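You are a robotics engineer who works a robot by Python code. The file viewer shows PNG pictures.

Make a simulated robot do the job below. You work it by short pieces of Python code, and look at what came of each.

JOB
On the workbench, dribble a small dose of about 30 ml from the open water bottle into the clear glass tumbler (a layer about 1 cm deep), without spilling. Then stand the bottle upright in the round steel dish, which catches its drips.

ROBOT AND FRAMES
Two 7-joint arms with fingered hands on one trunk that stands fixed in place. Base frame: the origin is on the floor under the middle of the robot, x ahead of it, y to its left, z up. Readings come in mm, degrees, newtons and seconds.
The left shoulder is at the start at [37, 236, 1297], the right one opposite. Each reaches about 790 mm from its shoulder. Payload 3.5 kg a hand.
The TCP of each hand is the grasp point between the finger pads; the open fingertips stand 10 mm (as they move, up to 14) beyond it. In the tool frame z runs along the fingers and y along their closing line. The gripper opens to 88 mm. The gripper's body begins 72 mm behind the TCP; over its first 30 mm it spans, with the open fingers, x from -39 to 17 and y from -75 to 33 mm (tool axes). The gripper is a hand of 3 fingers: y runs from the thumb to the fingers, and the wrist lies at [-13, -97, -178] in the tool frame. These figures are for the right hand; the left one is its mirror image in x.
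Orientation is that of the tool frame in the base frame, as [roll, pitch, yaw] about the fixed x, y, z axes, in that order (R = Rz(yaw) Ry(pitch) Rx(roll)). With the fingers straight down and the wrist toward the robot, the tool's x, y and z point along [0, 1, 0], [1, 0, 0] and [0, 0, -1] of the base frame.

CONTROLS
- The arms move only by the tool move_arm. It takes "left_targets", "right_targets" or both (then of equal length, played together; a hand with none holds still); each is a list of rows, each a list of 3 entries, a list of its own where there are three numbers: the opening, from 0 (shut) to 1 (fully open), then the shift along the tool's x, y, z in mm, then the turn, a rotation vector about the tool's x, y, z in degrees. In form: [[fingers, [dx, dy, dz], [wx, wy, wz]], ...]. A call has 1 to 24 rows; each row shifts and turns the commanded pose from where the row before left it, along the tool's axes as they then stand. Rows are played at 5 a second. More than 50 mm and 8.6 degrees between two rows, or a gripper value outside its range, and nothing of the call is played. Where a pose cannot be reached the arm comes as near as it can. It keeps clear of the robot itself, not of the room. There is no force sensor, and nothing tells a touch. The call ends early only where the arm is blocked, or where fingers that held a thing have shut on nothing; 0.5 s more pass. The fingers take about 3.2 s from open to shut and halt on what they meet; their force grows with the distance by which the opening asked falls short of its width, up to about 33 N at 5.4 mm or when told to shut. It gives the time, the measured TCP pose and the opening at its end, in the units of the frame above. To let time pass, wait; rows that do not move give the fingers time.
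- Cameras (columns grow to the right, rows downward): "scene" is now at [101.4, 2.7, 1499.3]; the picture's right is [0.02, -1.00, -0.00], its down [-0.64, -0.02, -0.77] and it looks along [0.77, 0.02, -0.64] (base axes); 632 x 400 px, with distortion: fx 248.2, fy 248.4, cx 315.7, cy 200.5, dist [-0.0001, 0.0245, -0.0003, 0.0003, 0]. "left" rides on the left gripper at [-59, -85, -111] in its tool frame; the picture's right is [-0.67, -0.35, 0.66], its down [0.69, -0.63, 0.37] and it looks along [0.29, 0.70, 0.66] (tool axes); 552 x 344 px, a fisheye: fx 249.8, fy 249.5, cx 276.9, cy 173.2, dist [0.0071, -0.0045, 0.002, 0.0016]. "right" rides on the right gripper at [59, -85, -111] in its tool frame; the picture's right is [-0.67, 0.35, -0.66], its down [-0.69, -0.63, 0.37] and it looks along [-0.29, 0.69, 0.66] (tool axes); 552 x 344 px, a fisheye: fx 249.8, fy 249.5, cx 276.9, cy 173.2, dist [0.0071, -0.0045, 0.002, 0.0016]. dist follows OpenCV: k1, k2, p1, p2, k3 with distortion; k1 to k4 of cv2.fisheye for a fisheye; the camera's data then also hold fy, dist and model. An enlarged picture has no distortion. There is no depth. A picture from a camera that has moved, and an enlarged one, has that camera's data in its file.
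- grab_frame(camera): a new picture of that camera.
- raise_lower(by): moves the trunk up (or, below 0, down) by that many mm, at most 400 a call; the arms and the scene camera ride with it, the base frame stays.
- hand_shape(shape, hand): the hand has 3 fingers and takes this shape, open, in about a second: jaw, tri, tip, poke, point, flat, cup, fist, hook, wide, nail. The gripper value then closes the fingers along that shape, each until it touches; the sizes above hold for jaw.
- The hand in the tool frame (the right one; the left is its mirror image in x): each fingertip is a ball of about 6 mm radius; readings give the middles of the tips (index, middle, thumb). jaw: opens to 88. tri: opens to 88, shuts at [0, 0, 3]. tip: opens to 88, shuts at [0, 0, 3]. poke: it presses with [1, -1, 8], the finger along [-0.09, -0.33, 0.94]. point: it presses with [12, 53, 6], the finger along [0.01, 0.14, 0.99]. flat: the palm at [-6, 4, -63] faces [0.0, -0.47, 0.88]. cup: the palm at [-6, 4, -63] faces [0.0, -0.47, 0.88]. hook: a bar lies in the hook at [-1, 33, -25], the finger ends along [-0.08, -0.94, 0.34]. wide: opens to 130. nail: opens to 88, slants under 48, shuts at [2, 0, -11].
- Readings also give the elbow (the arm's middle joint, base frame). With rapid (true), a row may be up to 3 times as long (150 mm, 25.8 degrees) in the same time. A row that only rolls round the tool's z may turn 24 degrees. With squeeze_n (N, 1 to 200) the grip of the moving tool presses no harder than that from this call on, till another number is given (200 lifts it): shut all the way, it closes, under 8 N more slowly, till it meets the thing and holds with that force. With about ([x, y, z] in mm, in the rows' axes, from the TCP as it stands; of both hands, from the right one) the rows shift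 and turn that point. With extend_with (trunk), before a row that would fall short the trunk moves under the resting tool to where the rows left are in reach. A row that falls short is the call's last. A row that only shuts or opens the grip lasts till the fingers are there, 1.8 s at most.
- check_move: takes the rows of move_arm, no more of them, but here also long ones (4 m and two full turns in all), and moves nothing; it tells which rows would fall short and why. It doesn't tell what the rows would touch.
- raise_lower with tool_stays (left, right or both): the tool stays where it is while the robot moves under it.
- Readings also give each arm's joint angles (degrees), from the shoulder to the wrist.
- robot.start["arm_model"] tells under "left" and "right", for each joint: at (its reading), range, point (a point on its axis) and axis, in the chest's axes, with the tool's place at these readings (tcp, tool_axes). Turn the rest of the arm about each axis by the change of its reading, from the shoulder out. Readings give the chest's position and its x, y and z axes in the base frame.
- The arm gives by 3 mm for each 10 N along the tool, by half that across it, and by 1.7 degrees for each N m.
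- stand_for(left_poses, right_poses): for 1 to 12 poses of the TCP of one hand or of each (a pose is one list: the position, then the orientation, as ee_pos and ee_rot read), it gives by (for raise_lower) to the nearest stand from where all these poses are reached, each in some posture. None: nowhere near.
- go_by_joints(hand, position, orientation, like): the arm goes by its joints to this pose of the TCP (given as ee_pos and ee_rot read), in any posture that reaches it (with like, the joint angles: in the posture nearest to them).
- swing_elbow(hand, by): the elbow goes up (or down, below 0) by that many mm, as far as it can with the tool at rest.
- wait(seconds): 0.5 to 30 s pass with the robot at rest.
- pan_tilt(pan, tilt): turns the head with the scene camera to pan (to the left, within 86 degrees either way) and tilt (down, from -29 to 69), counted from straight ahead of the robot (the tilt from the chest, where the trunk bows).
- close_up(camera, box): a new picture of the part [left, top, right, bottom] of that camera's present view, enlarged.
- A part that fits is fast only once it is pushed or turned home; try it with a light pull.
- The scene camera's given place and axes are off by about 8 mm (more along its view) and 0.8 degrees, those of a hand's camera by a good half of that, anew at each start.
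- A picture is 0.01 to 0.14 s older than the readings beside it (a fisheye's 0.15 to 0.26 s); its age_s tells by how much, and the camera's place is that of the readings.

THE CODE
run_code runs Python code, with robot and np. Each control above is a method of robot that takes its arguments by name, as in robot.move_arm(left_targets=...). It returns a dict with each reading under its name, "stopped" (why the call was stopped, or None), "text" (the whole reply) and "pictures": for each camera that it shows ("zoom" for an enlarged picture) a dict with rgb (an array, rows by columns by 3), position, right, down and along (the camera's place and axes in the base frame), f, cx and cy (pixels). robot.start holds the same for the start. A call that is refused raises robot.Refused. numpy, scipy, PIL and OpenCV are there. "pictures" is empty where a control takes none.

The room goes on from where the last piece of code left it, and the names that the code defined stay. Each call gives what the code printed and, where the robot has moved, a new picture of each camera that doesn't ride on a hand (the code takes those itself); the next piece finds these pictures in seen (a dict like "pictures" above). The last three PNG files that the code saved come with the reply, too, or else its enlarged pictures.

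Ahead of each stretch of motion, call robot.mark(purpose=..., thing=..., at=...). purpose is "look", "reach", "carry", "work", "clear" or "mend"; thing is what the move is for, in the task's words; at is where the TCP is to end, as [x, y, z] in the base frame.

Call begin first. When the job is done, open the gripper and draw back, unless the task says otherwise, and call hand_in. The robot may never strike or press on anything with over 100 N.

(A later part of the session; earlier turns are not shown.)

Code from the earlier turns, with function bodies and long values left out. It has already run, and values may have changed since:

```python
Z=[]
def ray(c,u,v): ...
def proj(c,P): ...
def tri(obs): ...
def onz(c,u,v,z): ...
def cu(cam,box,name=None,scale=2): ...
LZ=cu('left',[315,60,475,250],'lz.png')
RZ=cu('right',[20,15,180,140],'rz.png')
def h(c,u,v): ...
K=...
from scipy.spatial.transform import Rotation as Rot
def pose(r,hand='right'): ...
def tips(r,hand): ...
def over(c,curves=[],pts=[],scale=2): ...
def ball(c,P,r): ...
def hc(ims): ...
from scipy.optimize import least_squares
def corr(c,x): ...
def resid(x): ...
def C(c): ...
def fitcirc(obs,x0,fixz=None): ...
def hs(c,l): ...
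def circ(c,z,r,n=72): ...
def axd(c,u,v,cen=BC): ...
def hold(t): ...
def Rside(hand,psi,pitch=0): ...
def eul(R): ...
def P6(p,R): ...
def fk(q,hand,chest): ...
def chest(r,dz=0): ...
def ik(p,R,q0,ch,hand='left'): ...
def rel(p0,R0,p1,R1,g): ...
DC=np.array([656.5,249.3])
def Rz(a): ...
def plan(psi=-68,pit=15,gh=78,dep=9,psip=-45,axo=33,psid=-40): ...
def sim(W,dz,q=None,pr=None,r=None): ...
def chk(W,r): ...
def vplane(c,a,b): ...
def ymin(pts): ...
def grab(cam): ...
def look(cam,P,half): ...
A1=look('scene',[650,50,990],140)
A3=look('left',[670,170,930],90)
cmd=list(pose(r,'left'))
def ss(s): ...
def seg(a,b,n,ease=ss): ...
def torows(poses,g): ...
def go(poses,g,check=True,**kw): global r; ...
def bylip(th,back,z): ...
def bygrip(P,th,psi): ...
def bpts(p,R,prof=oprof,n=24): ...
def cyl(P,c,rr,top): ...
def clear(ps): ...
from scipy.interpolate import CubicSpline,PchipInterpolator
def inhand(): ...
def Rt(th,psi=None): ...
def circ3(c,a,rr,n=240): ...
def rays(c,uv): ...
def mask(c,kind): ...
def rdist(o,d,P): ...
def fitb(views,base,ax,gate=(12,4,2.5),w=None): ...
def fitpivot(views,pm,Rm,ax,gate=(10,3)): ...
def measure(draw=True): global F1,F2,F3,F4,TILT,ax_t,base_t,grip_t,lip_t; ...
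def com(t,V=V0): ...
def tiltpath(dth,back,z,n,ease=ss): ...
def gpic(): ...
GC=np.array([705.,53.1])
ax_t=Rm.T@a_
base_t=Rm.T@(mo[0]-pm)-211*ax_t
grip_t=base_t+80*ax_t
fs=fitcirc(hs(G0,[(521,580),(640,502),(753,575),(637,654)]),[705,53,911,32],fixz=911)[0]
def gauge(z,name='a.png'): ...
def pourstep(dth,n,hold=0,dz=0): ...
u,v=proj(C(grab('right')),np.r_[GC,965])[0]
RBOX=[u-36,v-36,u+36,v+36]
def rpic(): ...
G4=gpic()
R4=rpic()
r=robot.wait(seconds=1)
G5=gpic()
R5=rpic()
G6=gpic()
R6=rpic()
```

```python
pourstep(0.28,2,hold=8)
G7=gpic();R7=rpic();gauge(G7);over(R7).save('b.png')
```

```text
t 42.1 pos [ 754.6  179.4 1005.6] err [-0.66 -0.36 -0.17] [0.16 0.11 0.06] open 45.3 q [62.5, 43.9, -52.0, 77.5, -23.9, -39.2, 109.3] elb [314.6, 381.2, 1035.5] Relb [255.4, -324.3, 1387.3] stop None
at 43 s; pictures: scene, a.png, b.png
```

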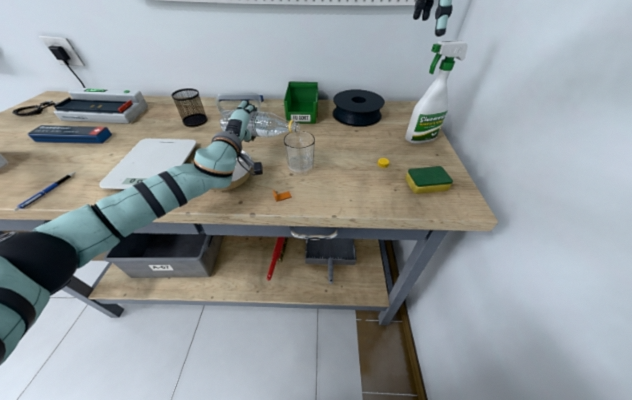

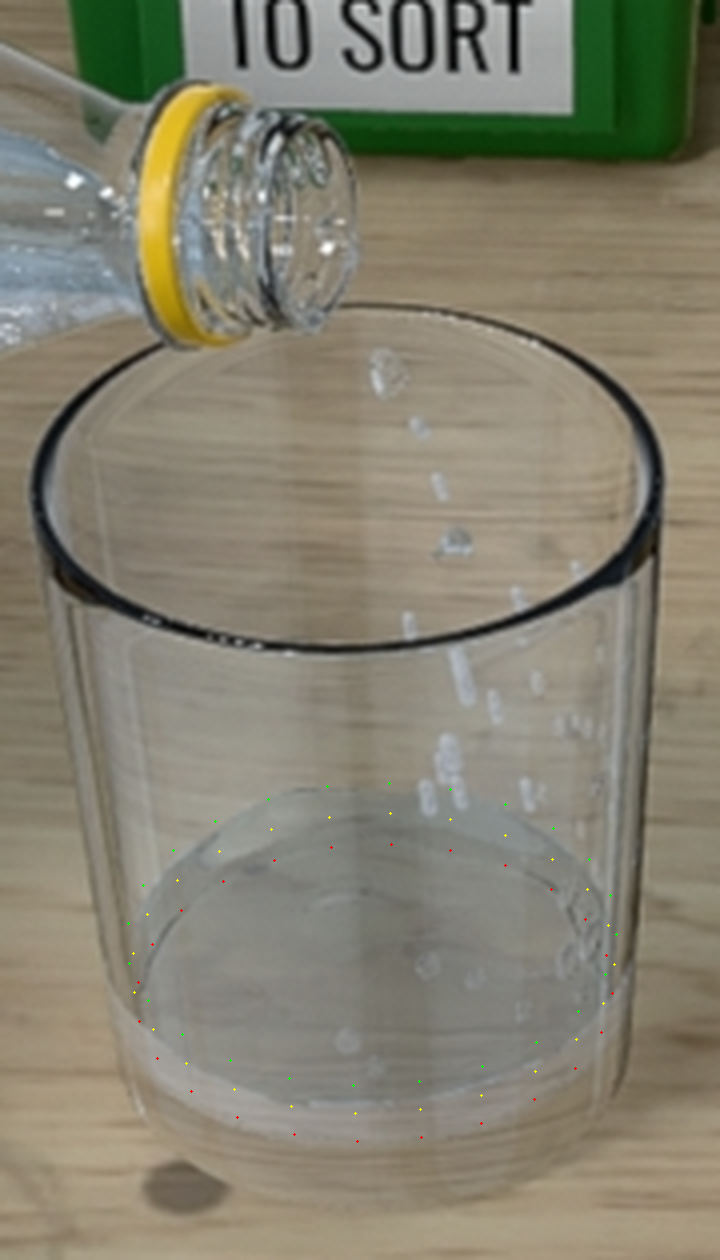

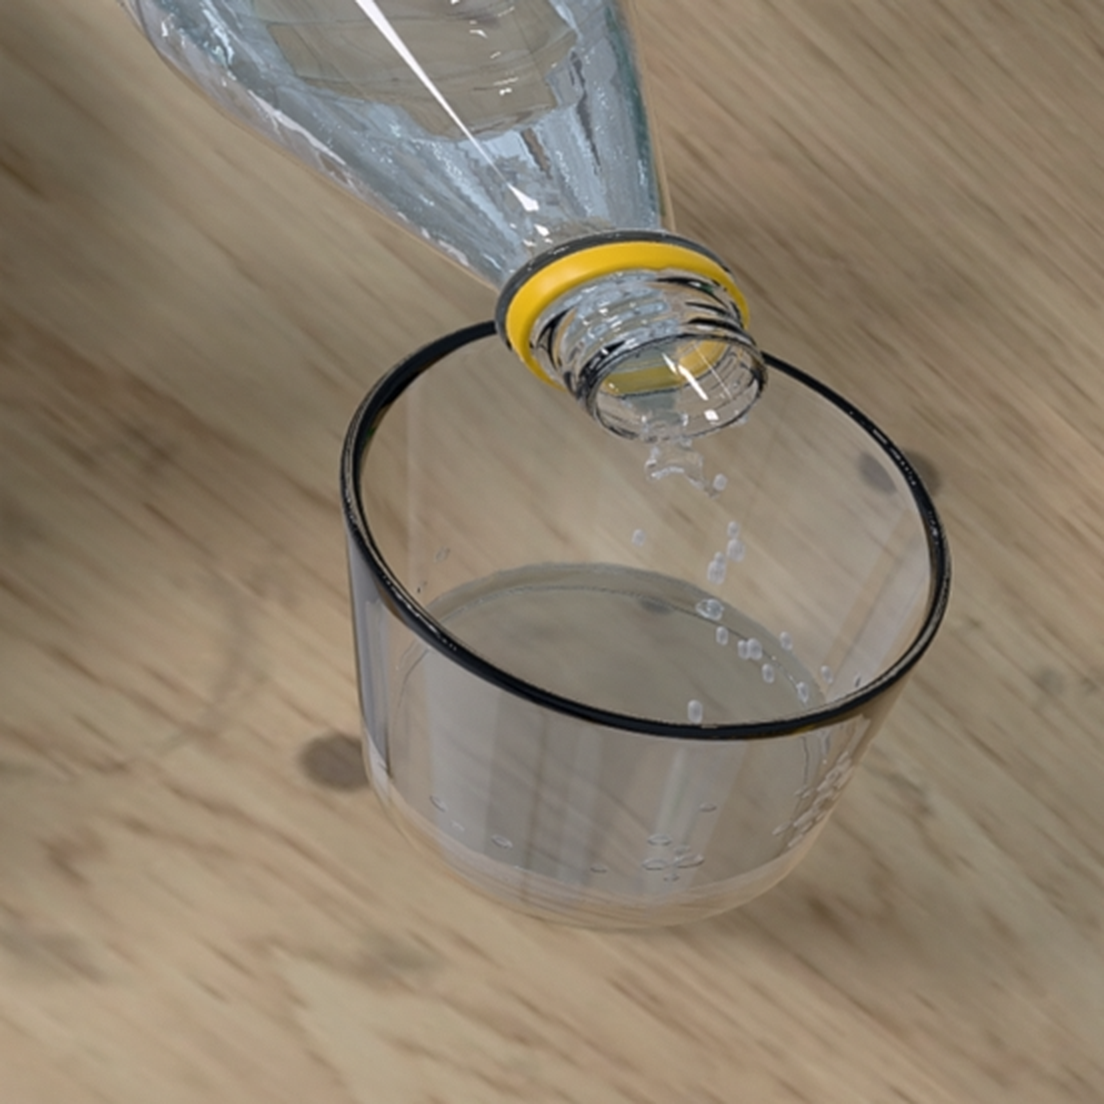

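```python
G8=gpic();R8=rpic();gauge(G8);over(R8).save('b.png')
```

```text
at 46 s; pictures: a.png, b.png
```

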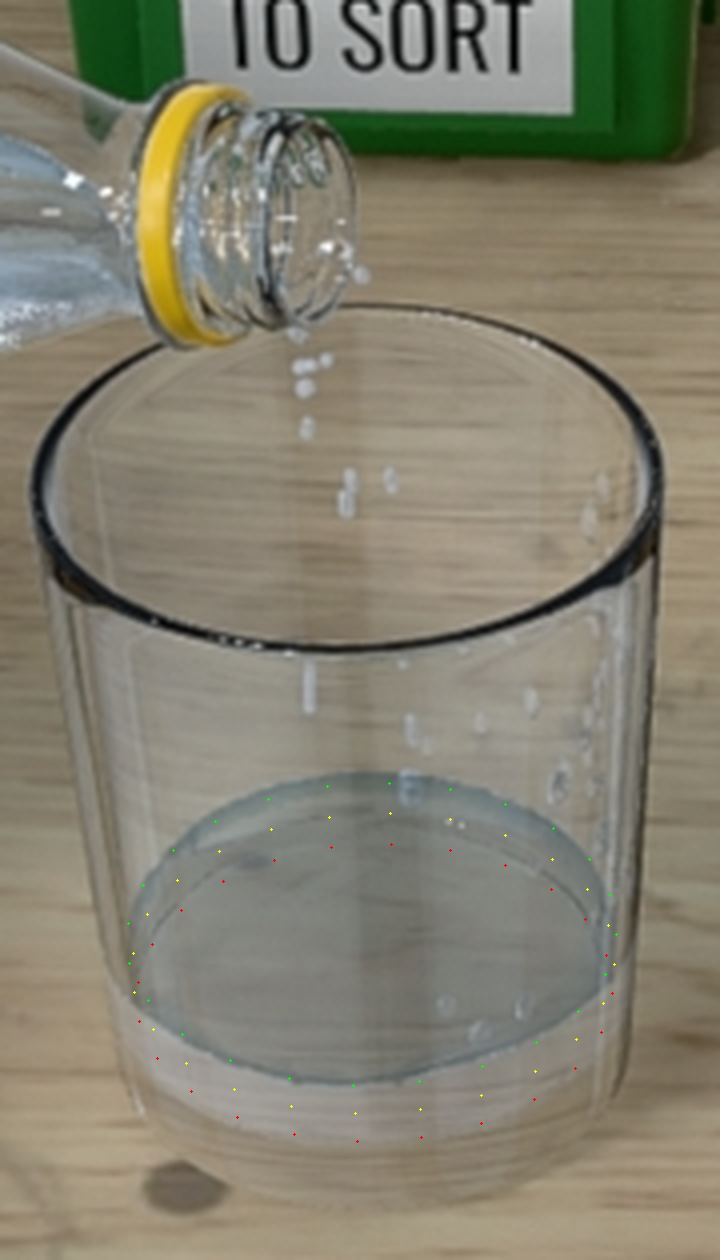

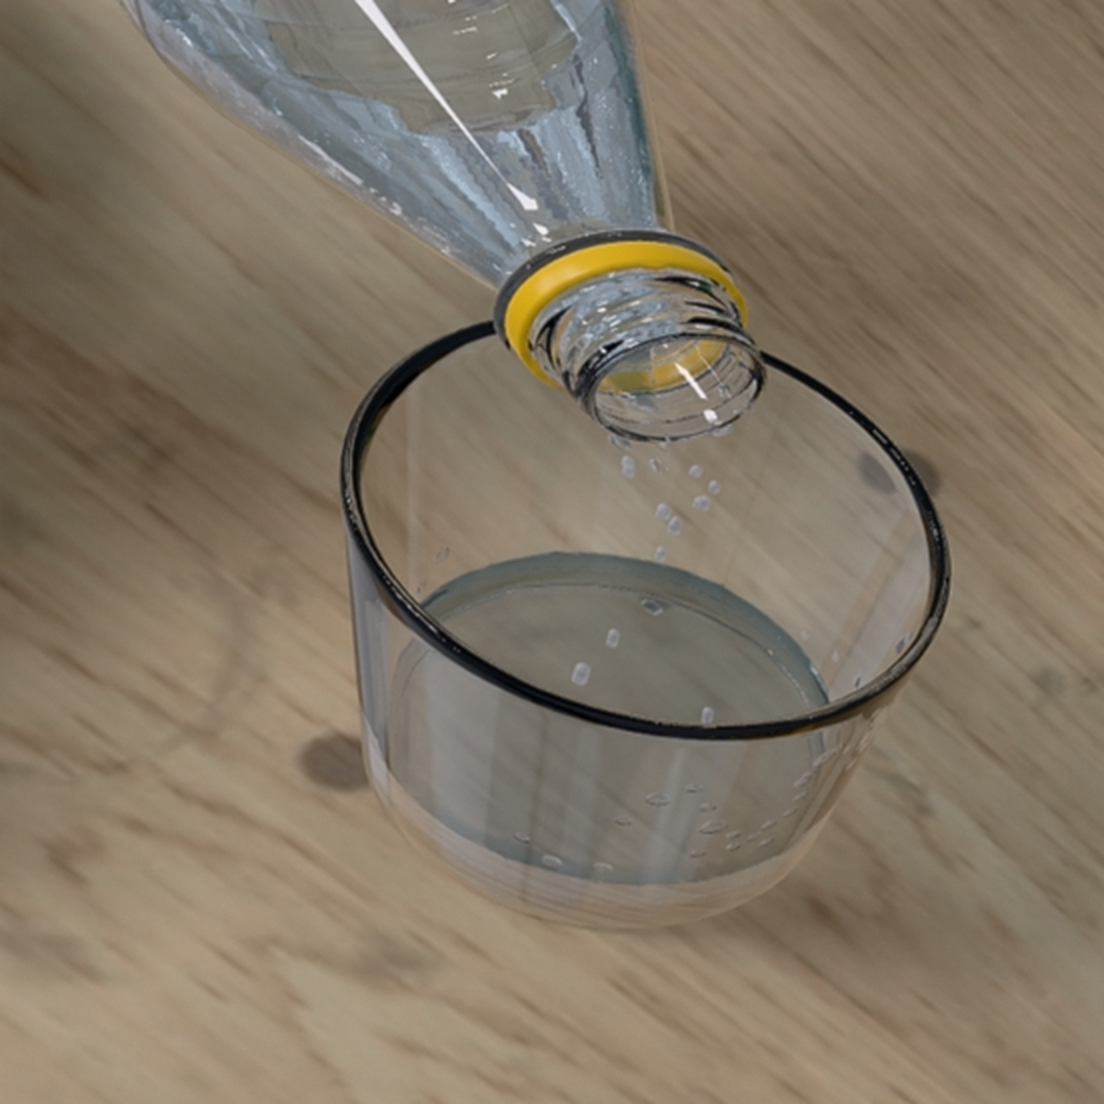

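```python
pourstep(-12,6,dz=32)
G9=gpic();R9=rpic();gauge(G9);over(R9).save('b.png')
```

```text
t 50.4 pos [ 753.1  174.4 1011. ] err [-0.53 -0.64  0.27] [ 0.27 -0.13 -0.04] open 45.3 q [61.6, 43.1, -48.2, 78.7, -16.4, -39.4, 111.3] elb [315.4, 381.0, 1032.3] Relb [255.4, -324.3, 1387.3] stop None
at 50 s; pictures: scene, a.png, b.png
```

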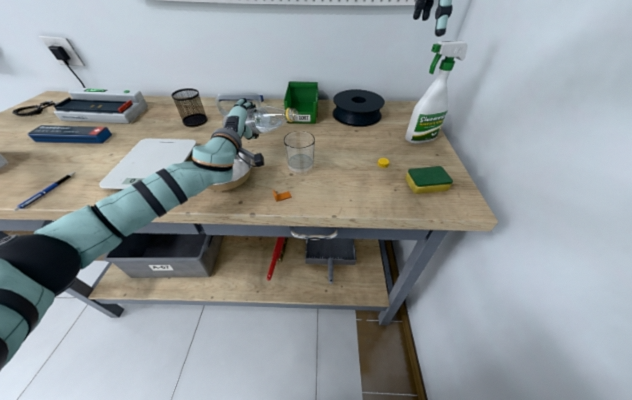

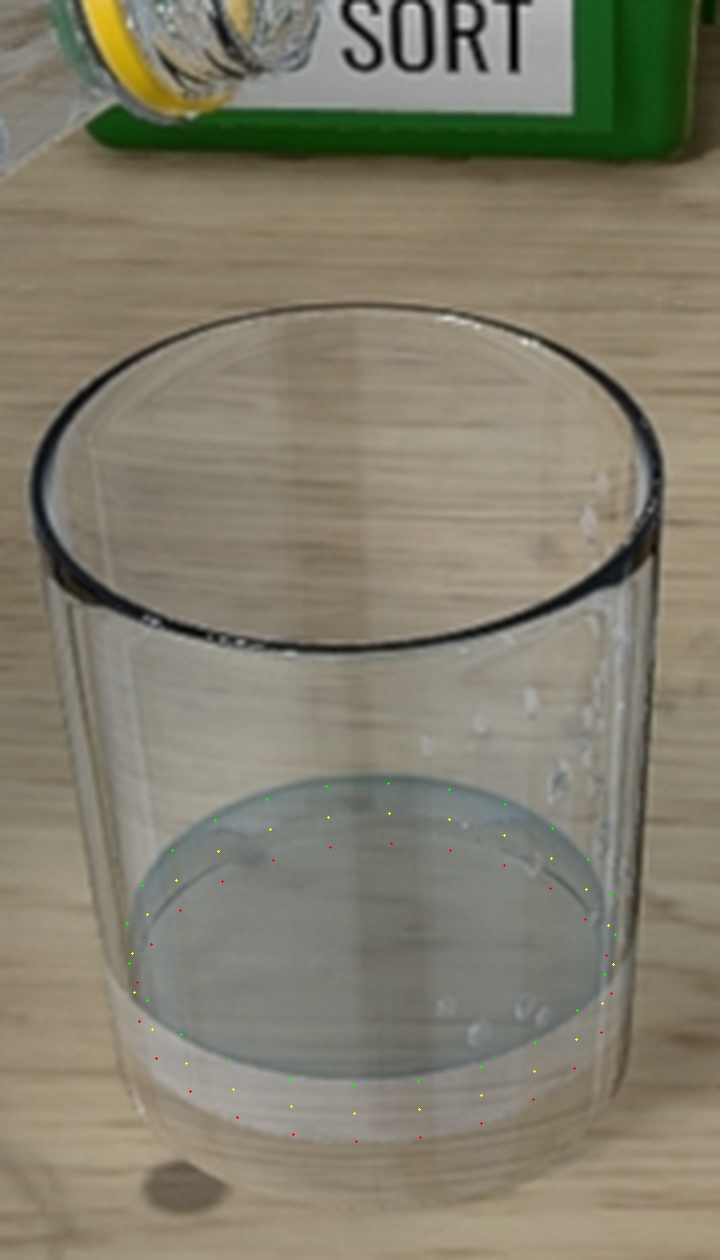

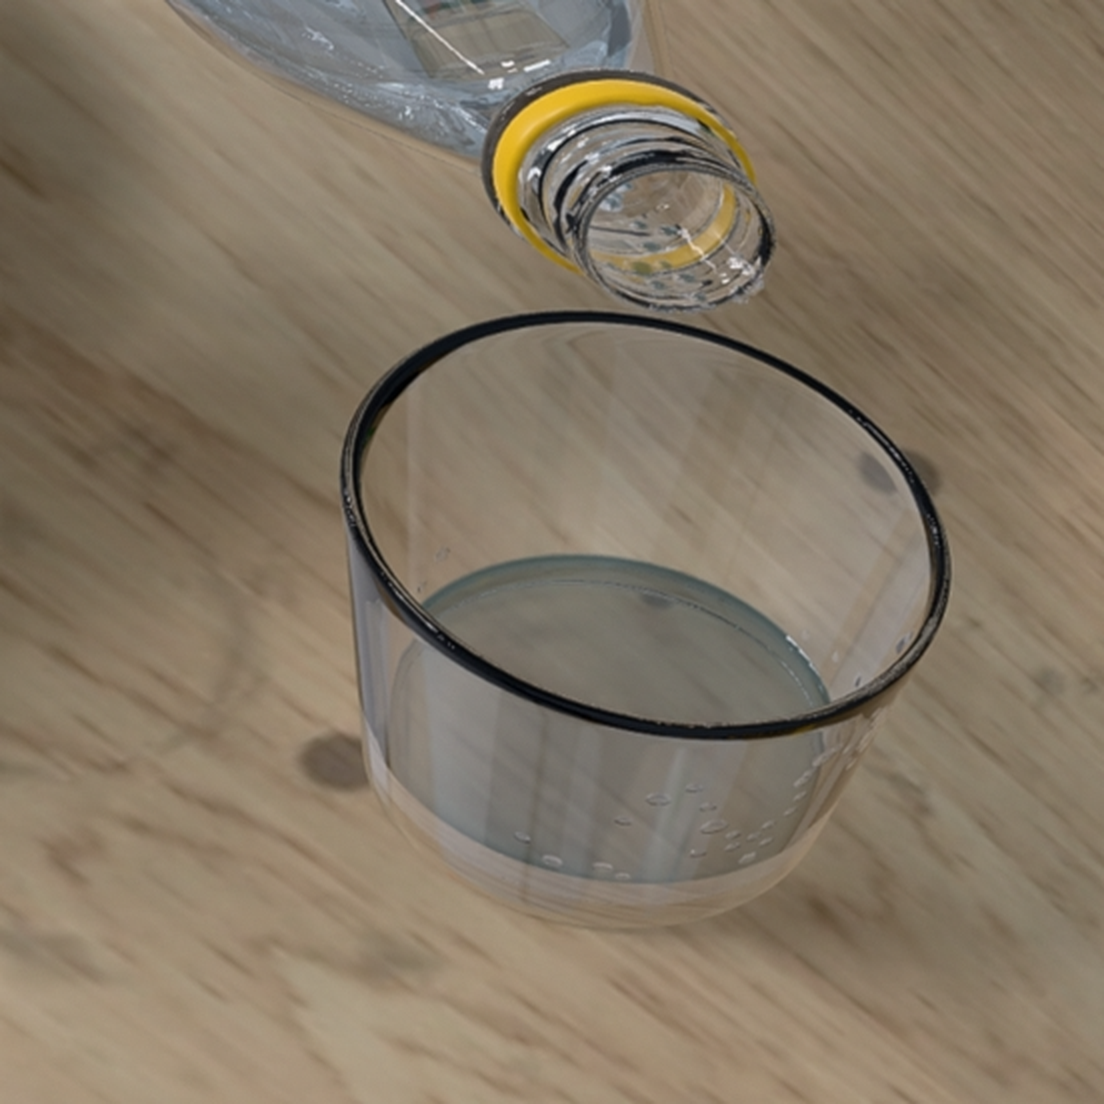

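```python
def gp(u,v):return (G9,(u+.5)/4-.5+225,(v+.5)/4-.5+40)
def fitlevel(obs,cen):
    def f(x):
        return [np.hypot(*(lambda o,d:(o+d*(x[0]-o[2])/d[2])[:2]-cen)(*ray(C(c),u,v)))-x[1] for c,u,v in obs]
    return least_squares(f,[920,33]).x
lv=fitlevel([gp(370,773),gp(362,1080),gp(130,935),gp(610,920)],fs[:2]);print(lv,np.pi*((lv[1]+fs[3])/2)**2*(lv[0]-911)/1e3)
print('floor',fitcirc(hs(A3,[(148,880),(350,658),(215,720),(285,1029),(470,720),(180,985)])+hs(LZ,[(138,835),(280,696),(408,800),(250,971)])+hs(RZ,[(318,760),(390,723),(611,830),(520,752)])+[(Z[0],57,225),(Z[0],120,185),(Z[2],50,175),(Z[2],112,220)]+hs(A1,[(187,500),(325,424),(408,462)]),[650,200,905,60]))
print('rim',fitcirc(hs(A3,[(68,860),(325,586),(498,800),(235,1049)])+hs(LZ,[(86,835),(260,649),(422,800),(240,988),(150,692),(370,928)])+hs(RZ,[(261,712),(335,663),(632,822),(540,874)])+[(Z[0],41,214),(Z[0],169,195),(Z[0],120,164),(Z[0],90,252)],[650,200,935,70]))
def tc(l):return tri([(C(c),u,v) for c,u,v in l])
print('centre',tc([h(A3,303,835),h(LZ,265,828),h(RZ,480,808)]))
print('knots',tc([h(A3,661,930)]+K[4]+[h(A1,369,618)]),tc(K[6]+[h(A1,165,583)]))
over(C(A3),[circ(DC,905,63.6)]).crop((30,560,530,1070)).resize((1000,1020)).save('a.png')
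over(C(RZ),[circ(DC,905,63.6)],scale=4).crop((480,1280,1320,1820)).save('b.png')
W1=look('right',np.r_[GC,905]+[-10,-30,0],60);over(W1).save('c.png')
```

```text
[922.3  32.9] 37.84577449647709
floor (array([656.9, 249.8, 912.5,  63.5]), np.float64(2.11))
rim (array([656.6, 249.4, 939.8,  75.5]), np.float64(1.67))
centre (array([655.5, 249.1, 912. ]), [1.2, 0.7, 0.6])
knots (array([564.8, 189.6, 901.8]), [0.6, 0.4, 0.6, 0.6, 1.0]) (array([586.4, 307.7, 902.4]), [0.1, 0.9, 0.6, 1.1])
at 50 s; pictures: a.png, b.png, c.png
```

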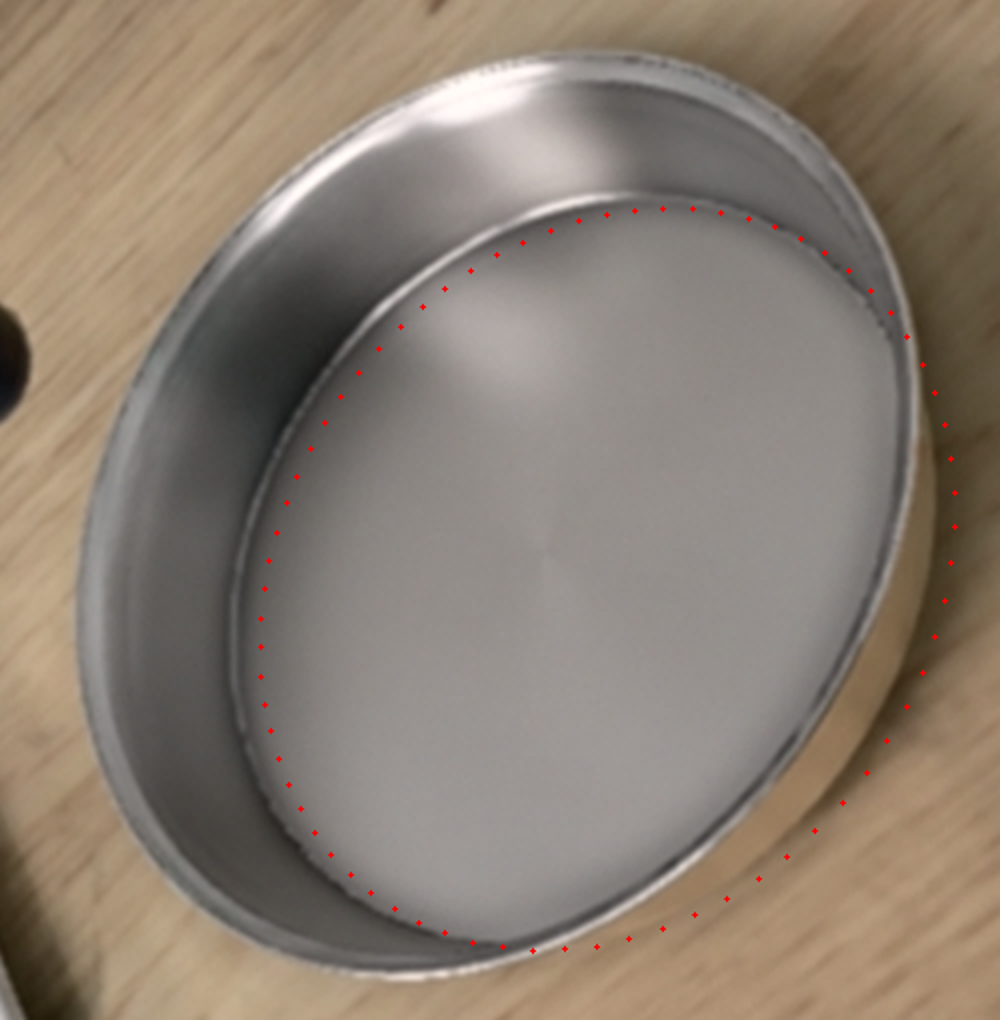

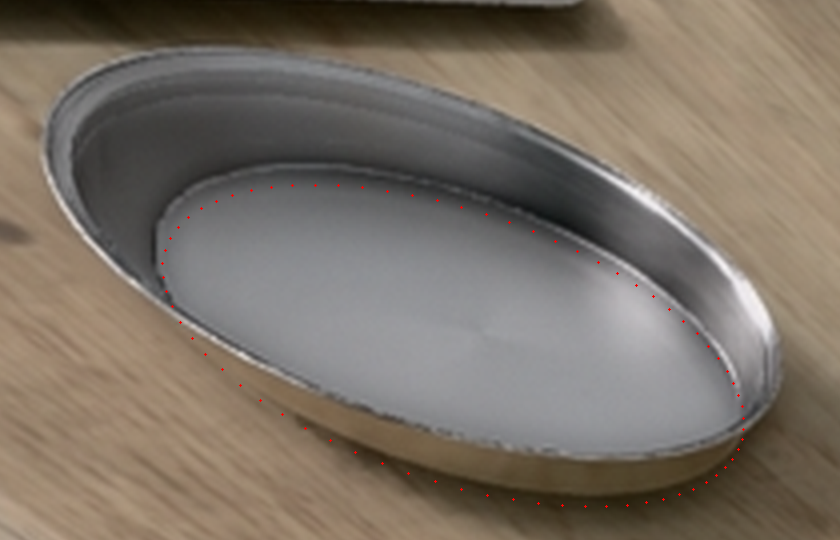

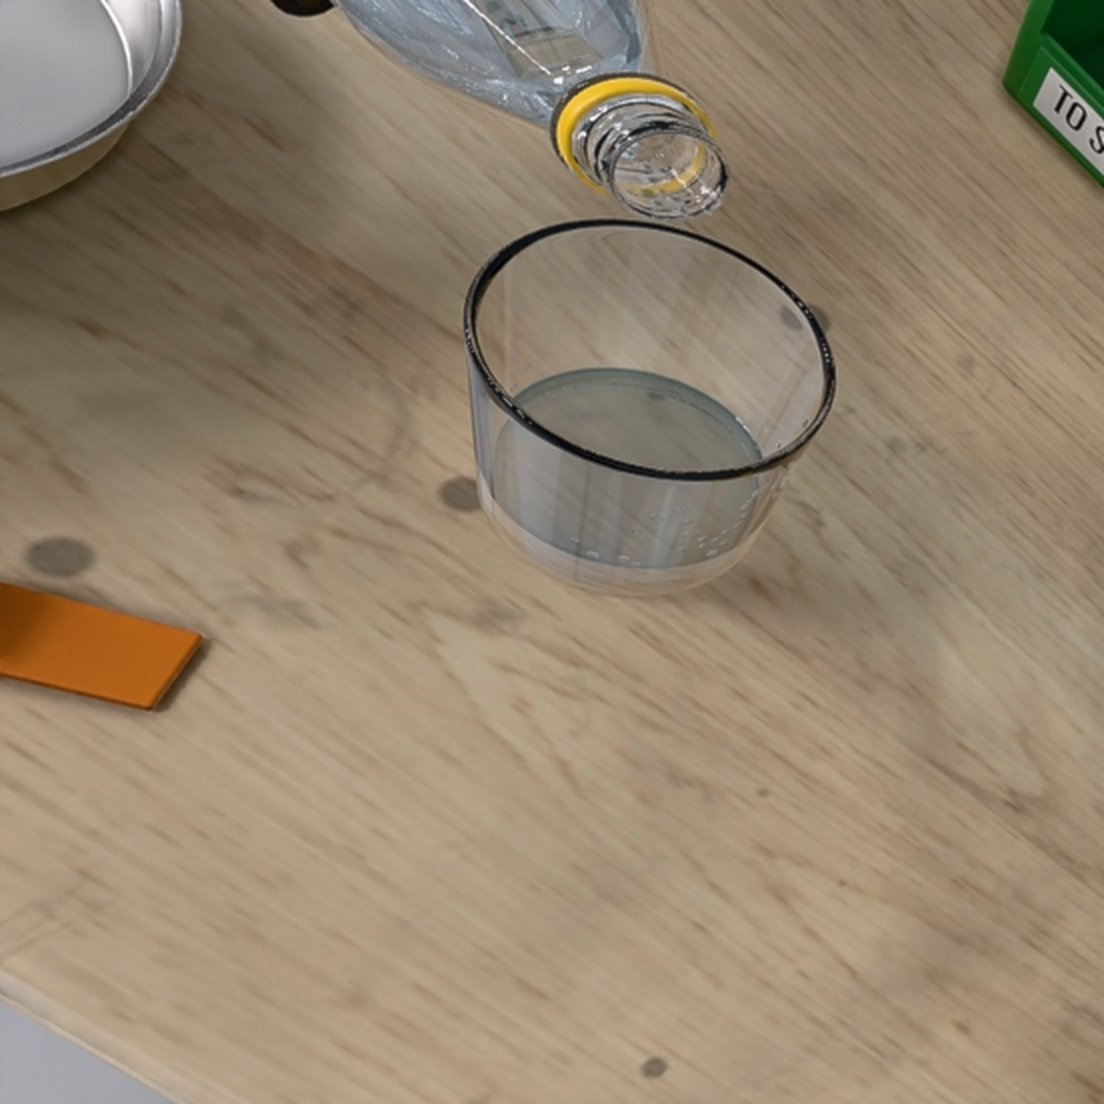

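```python
p,R=cmd;a_=R@ax_t;k=np.cross(a_,[0,0,1.]);k=k/np.linalg.norm(k)*np.arccos(a_[2])
Rd=Rot.from_rotvec(k).as_matrix()@R
print('heading',np.degrees(np.arctan2(Rd[1,2],Rd[0,2])),'pitch',np.degrees(np.arcsin(-Rd[2,2])))
g0=p+R@grip_t;n=22
ge=np.r_[DC+[1,0],912+80+18]
zs=PchipInterpolator([-1,0,7,14,22,23],[g0[2],g0[2],1046,1044,ge[2],ge[2]])
ps=[]
for i in range(1,n+1):
    R1=Rot.from_rotvec(k*ss(min(i/16,1))).as_matrix()@R
    G=np.r_[g0[:2]+(ge-g0)[:2]*ss(np.clip((i-1)/16,0,1)),zs(i)];ps.append((G-R1@grip_t,R1))
clear(ps[1::2]+[(ps[-1][0]-[0,0,18],Rd)]);print([(round(np.linalg.norm(x[1])),round(np.linalg.norm(x[2]),1)) for x in torows(ps,0)])
sim(ps[7::7],0,r=r)
def rimdist(p,R):
    B=bpts(p,R,[(0,20),(0,28),(5,32),(15,32),(25,32)]);return np.hypot(np.hypot(*(B[:,:2]-DC).T)-74,np.maximum(B[:,2]-941,0)).min()
rd=[round(rimdist(*x)) for x in ps];print(rd);assert min(rd)>14
robot.mark(purpose='carry',thing='water bottle, into the round steel dish',at=[float(v) for v in ps[-1][0]-[0,0,18]])
go(ps,0)
pm,Rm=pose(r,'left');mod=bpts(pm,Rm,[(5,32),(111,32.3),(211,13.3)],36)
E1=look('scene',np.r_[DC,1030],100);over(C(E1),[mod]).save('a.png')
E2=grab('left');over(C(E2),[mod,circ(DC,912,63.5)]).save('b.png')
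E3=look('right',np.r_[DC,1010],55);over(C(E3),[mod,circ(DC,912,63.5)]).save('c.png')
```

```text
heading -49.47420926484019 pitch 14.661810479654507
[ 753.  176. 1017.] tilt 67.3 lip [ 706.   60. 1061.] {'glass': (33, 67), 'dish': (32, 47), 'timer': (64, 129), 'table': (60, 82)}
[ 745.  181. 1030.] tilt 59.3 lip [ 701.   73. 1091.] {'glass': (53, 76), 'dish': (32, 60), 'timer': (74, 137), 'table': (66, 98)}
[ 732.  190. 1041.] tilt 48.1 lip [ 693.   95. 1124.] {'glass': (76, 85), 'dish': (30, 74), 'timer': (88, 145), 'table': (68, 113)}
[ 716.  202. 1044.] tilt 35.2 lip [ 684.  127. 1147.] {'glass': (93, 98), 'dish': (24, 78), 'timer': (104, 150), 'table': (63, 117)}
[ 699.  215. 1044.] tilt 22.2 lip [ 675.  164. 1163.] {'glass': (106, 114), 'dish': (20, 80), 'timer': (124, 157), 'table': (59, 117)}
[ 683.  227. 1044.] tilt 11.0 lip [ 667.  199. 1171.] {'glass': (117, 131), 'dish': (20, 83), 'timer': (143, 166), 'table': (59, 116)}
[ 671.  237. 1043.] tilt 3.0 lip [ 660.  226. 1174.] {'glass': (124, 145), 'dish': (22, 87), 'timer': (159, 175), 'table': (61, 114)}
[ 663.  243. 1038.] tilt nan lip [ 655.  238. 1169.] {'glass': (129, 151), 'dish': (17, 81), 'timer': (168, 179), 'table': (56, 108)}
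[ 662.  244. 1026.] tilt nan lip [ 654.  239. 1157.] {'glass': (130, 149), 'dish': (5, 70), 'timer': (169, 176), 'table': (44, 96)}
[ 662.  244. 1015.] tilt nan lip [ 654.  239. 1146.] {'glass': (130, 147), 'dish': (-6, 59), 'timer': (169, 173), 'table': (33, 85)}
[ 662.  244. 1010.] tilt nan lip [ 654.  239. 1141.] {'glass': (130, 146), 'dish': (-11, 54), 'timer': (169, 171), 'table': (28, 80)}
[662. 244. 992.] tilt nan lip [ 654.  239. 1123.] {'glass': (129, 145), 'dish': (-29, 36), 'timer': (169, 167), 'table': (10, 62)}
[(2, np.float64(0.8)), (5, np.float64(2.2)), (7, np.float64(3.5)), (9, np.float64(4.5)), (10, np.float64(5.3)), (10, np.float64(5.9)), (10, np.float64(6.4)), (10, np.float64(6.6)), (11, np.float64(6.6)), (11, np.float64(6.4)), (10, np.float64(5.9)), (10, np.float64(5.3)), (9, np.float64(4.5)), (7, np.float64(3.5)), (6, np.float64(2.2)), (5, np.float64(0.8)), (6, np.float64(0.0)), (6, np.float64(0.0)), (6, np.float64(0.0)), (5, np.float64(0.0)), (4, np.float64(0.0)), (1, np.float64(0.0))]
[ 716.  202. 1044.] [ 56.  50. -39.  90.  10. -43. 122.] err 0.0 elbow [ 290.  419. 1033.] wrist [ 522.  255. 1072.] bend 37 34
[ 666.  241. 1042.] [ 44.  57. -28. 101.  29. -40. 138.] err 0.0 elbow [ 238.  461. 1021.] wrist [ 478.  311. 1073.] bend 35 35
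[ 662.  244. 1010.] [ 40.  55. -27.  99.  24. -37. 138.] err 0.0 elbow [ 228.  457. 1002.] wrist [ 475.  315. 1041.] bend 32 32
[32, 33, 33, 32, 32, 30, 27, 24, 24, 25, 28, 32, 37, 42, 45, 46, 44, 42, 41, 41, 41, 41]
t 55.4 pos [ 659.8  243.  1011.2] err [-2.35 -0.88  1.52] [ 0.08  0.22 -0.06] open 45.0 q [39.6, 55.4, -26.7, 100.4, 24.8, -37.7, 138.0] elb [225.3, 459.1, 1005.9] Relb [256.5, -326.3, 1390.4] stop None
at 55 s; pictures: scene, a.png, b.png, c.png
```

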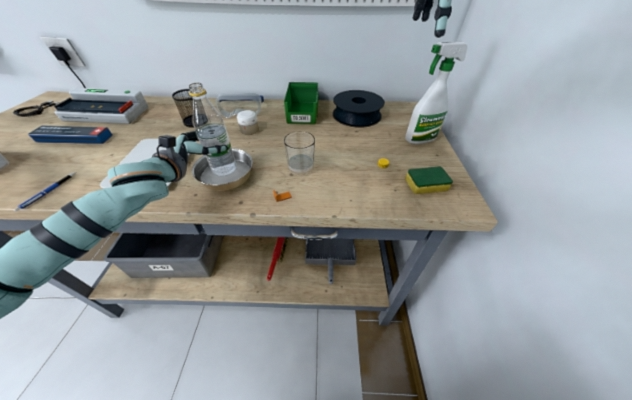

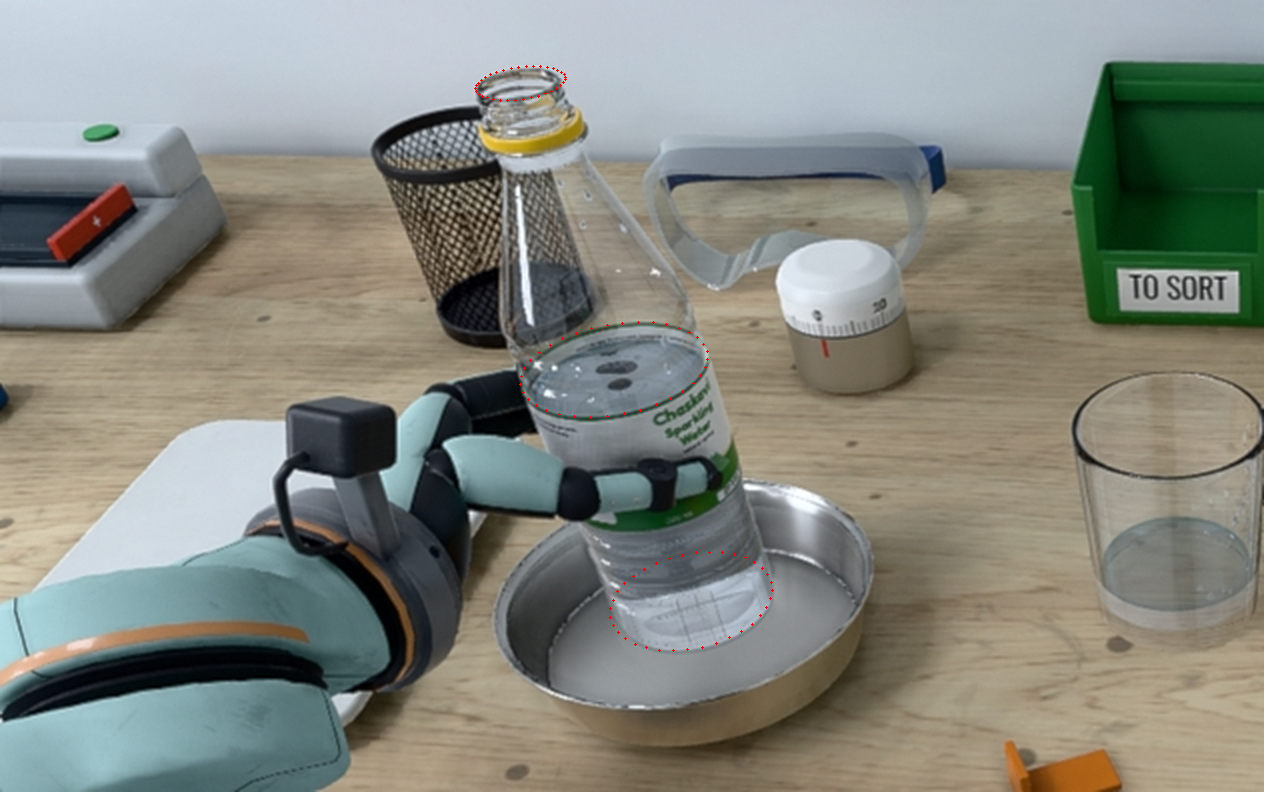

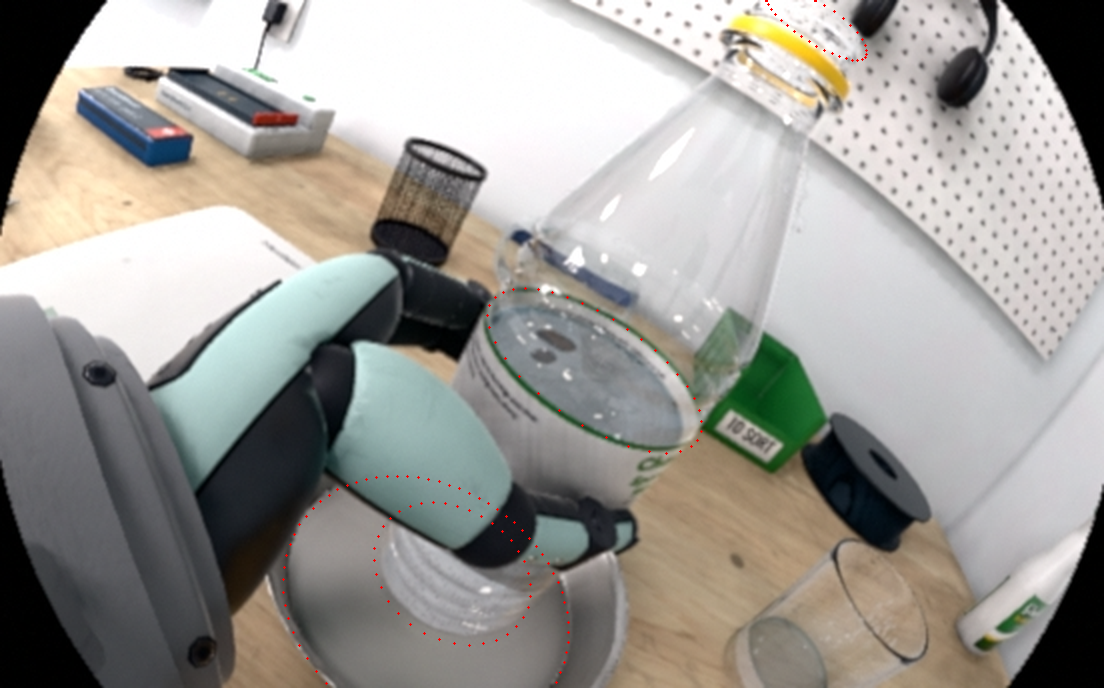

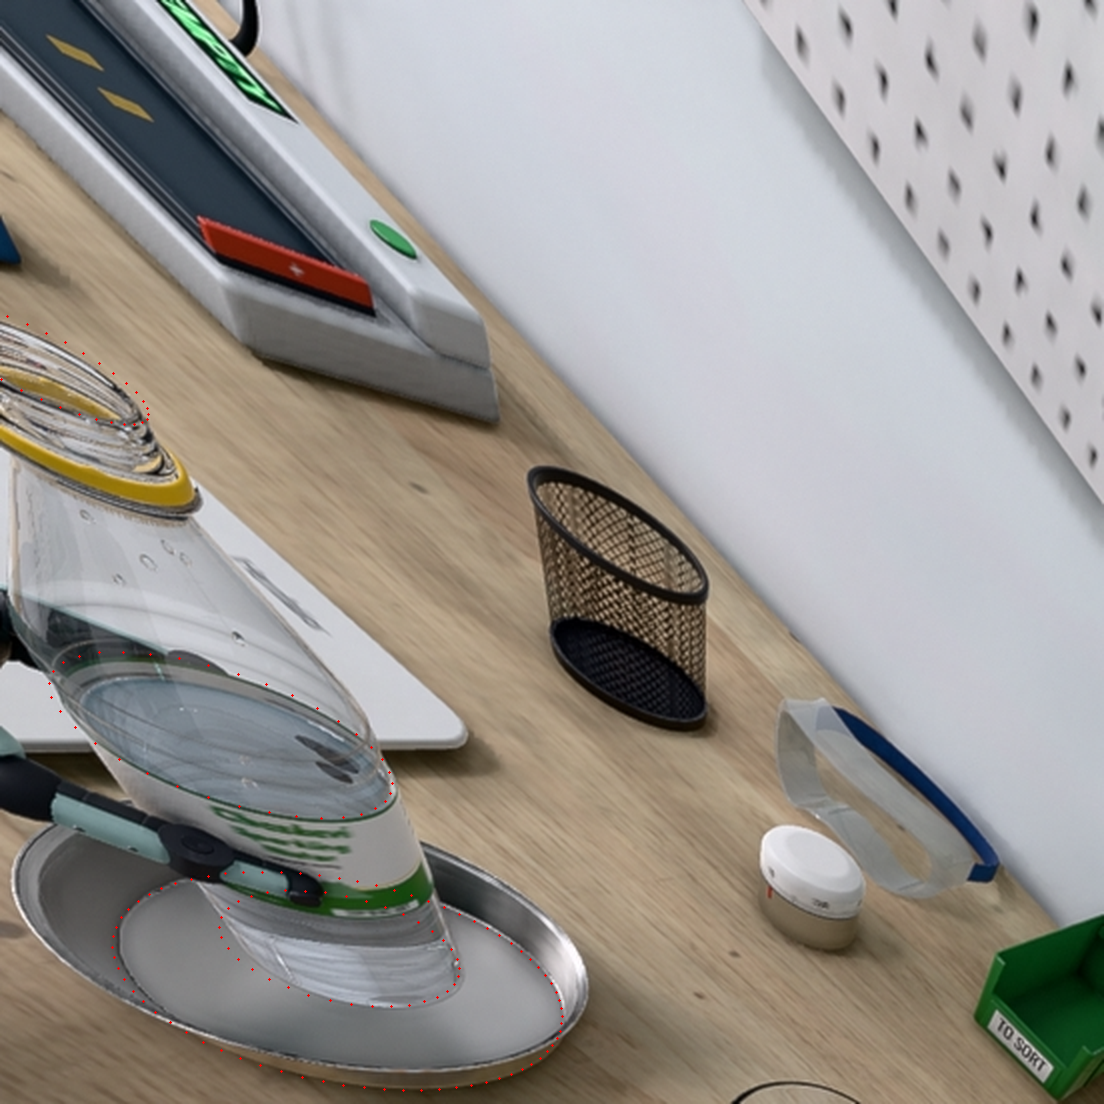

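```python
I0=inhand();print(pm+Rm@base_t)
ps=seg(tuple(cmd),(cmd[0]+[0,0,-20.5],cmd[1]),7)
robot.mark(purpose='carry',thing='water bottle, into the round steel dish',at=[float(v) for v in ps[-1][0]])
go(ps,0);print(r['left_fingertips'])
pm,Rm=pose(r,'left');print(pm+Rm@base_t)
I1=inhand()
for I in (I0,I1):print(np.argwhere(mask(I,'y')).mean(0))
E1=look('scene',np.r_[DC,950],55);over(C(E1),[circ((pm+Rm@base_t)[:2],917,32,36)]).save('a.png')
E2=look('left',np.r_[DC,915],60);over(C(E2)).save('b.png')
E3=look('right',np.r_[DC,930],30);over(C(E3),[circ((pm+Rm@base_t)[:2],917,32,36)]).save('c.png')
```

```text
[654.84 248.53 931.54]
t 57.0 pos [660.3 243.1 993.9] err [-1.85 -0.78  4.72] [ 0.25 -0.19 -0.12] open 45.0 q [37.8, 53.4, -26.2, 98.9, 21.8, -35.2, 136.9] elb [220.0, 455.2, 994.1] Relb [256.5, -326.3, 1390.4] stop None
[[-5.4, 31.1, 2.8], [9.6, 32.1, 2.9], [-2.8, -31.2, 2.9]]
[655.92 248.88 914.23]
[215.6  215.73]
[205.85 208.92]
at 57 s; pictures: scene, a.png, b.png, c.png
```

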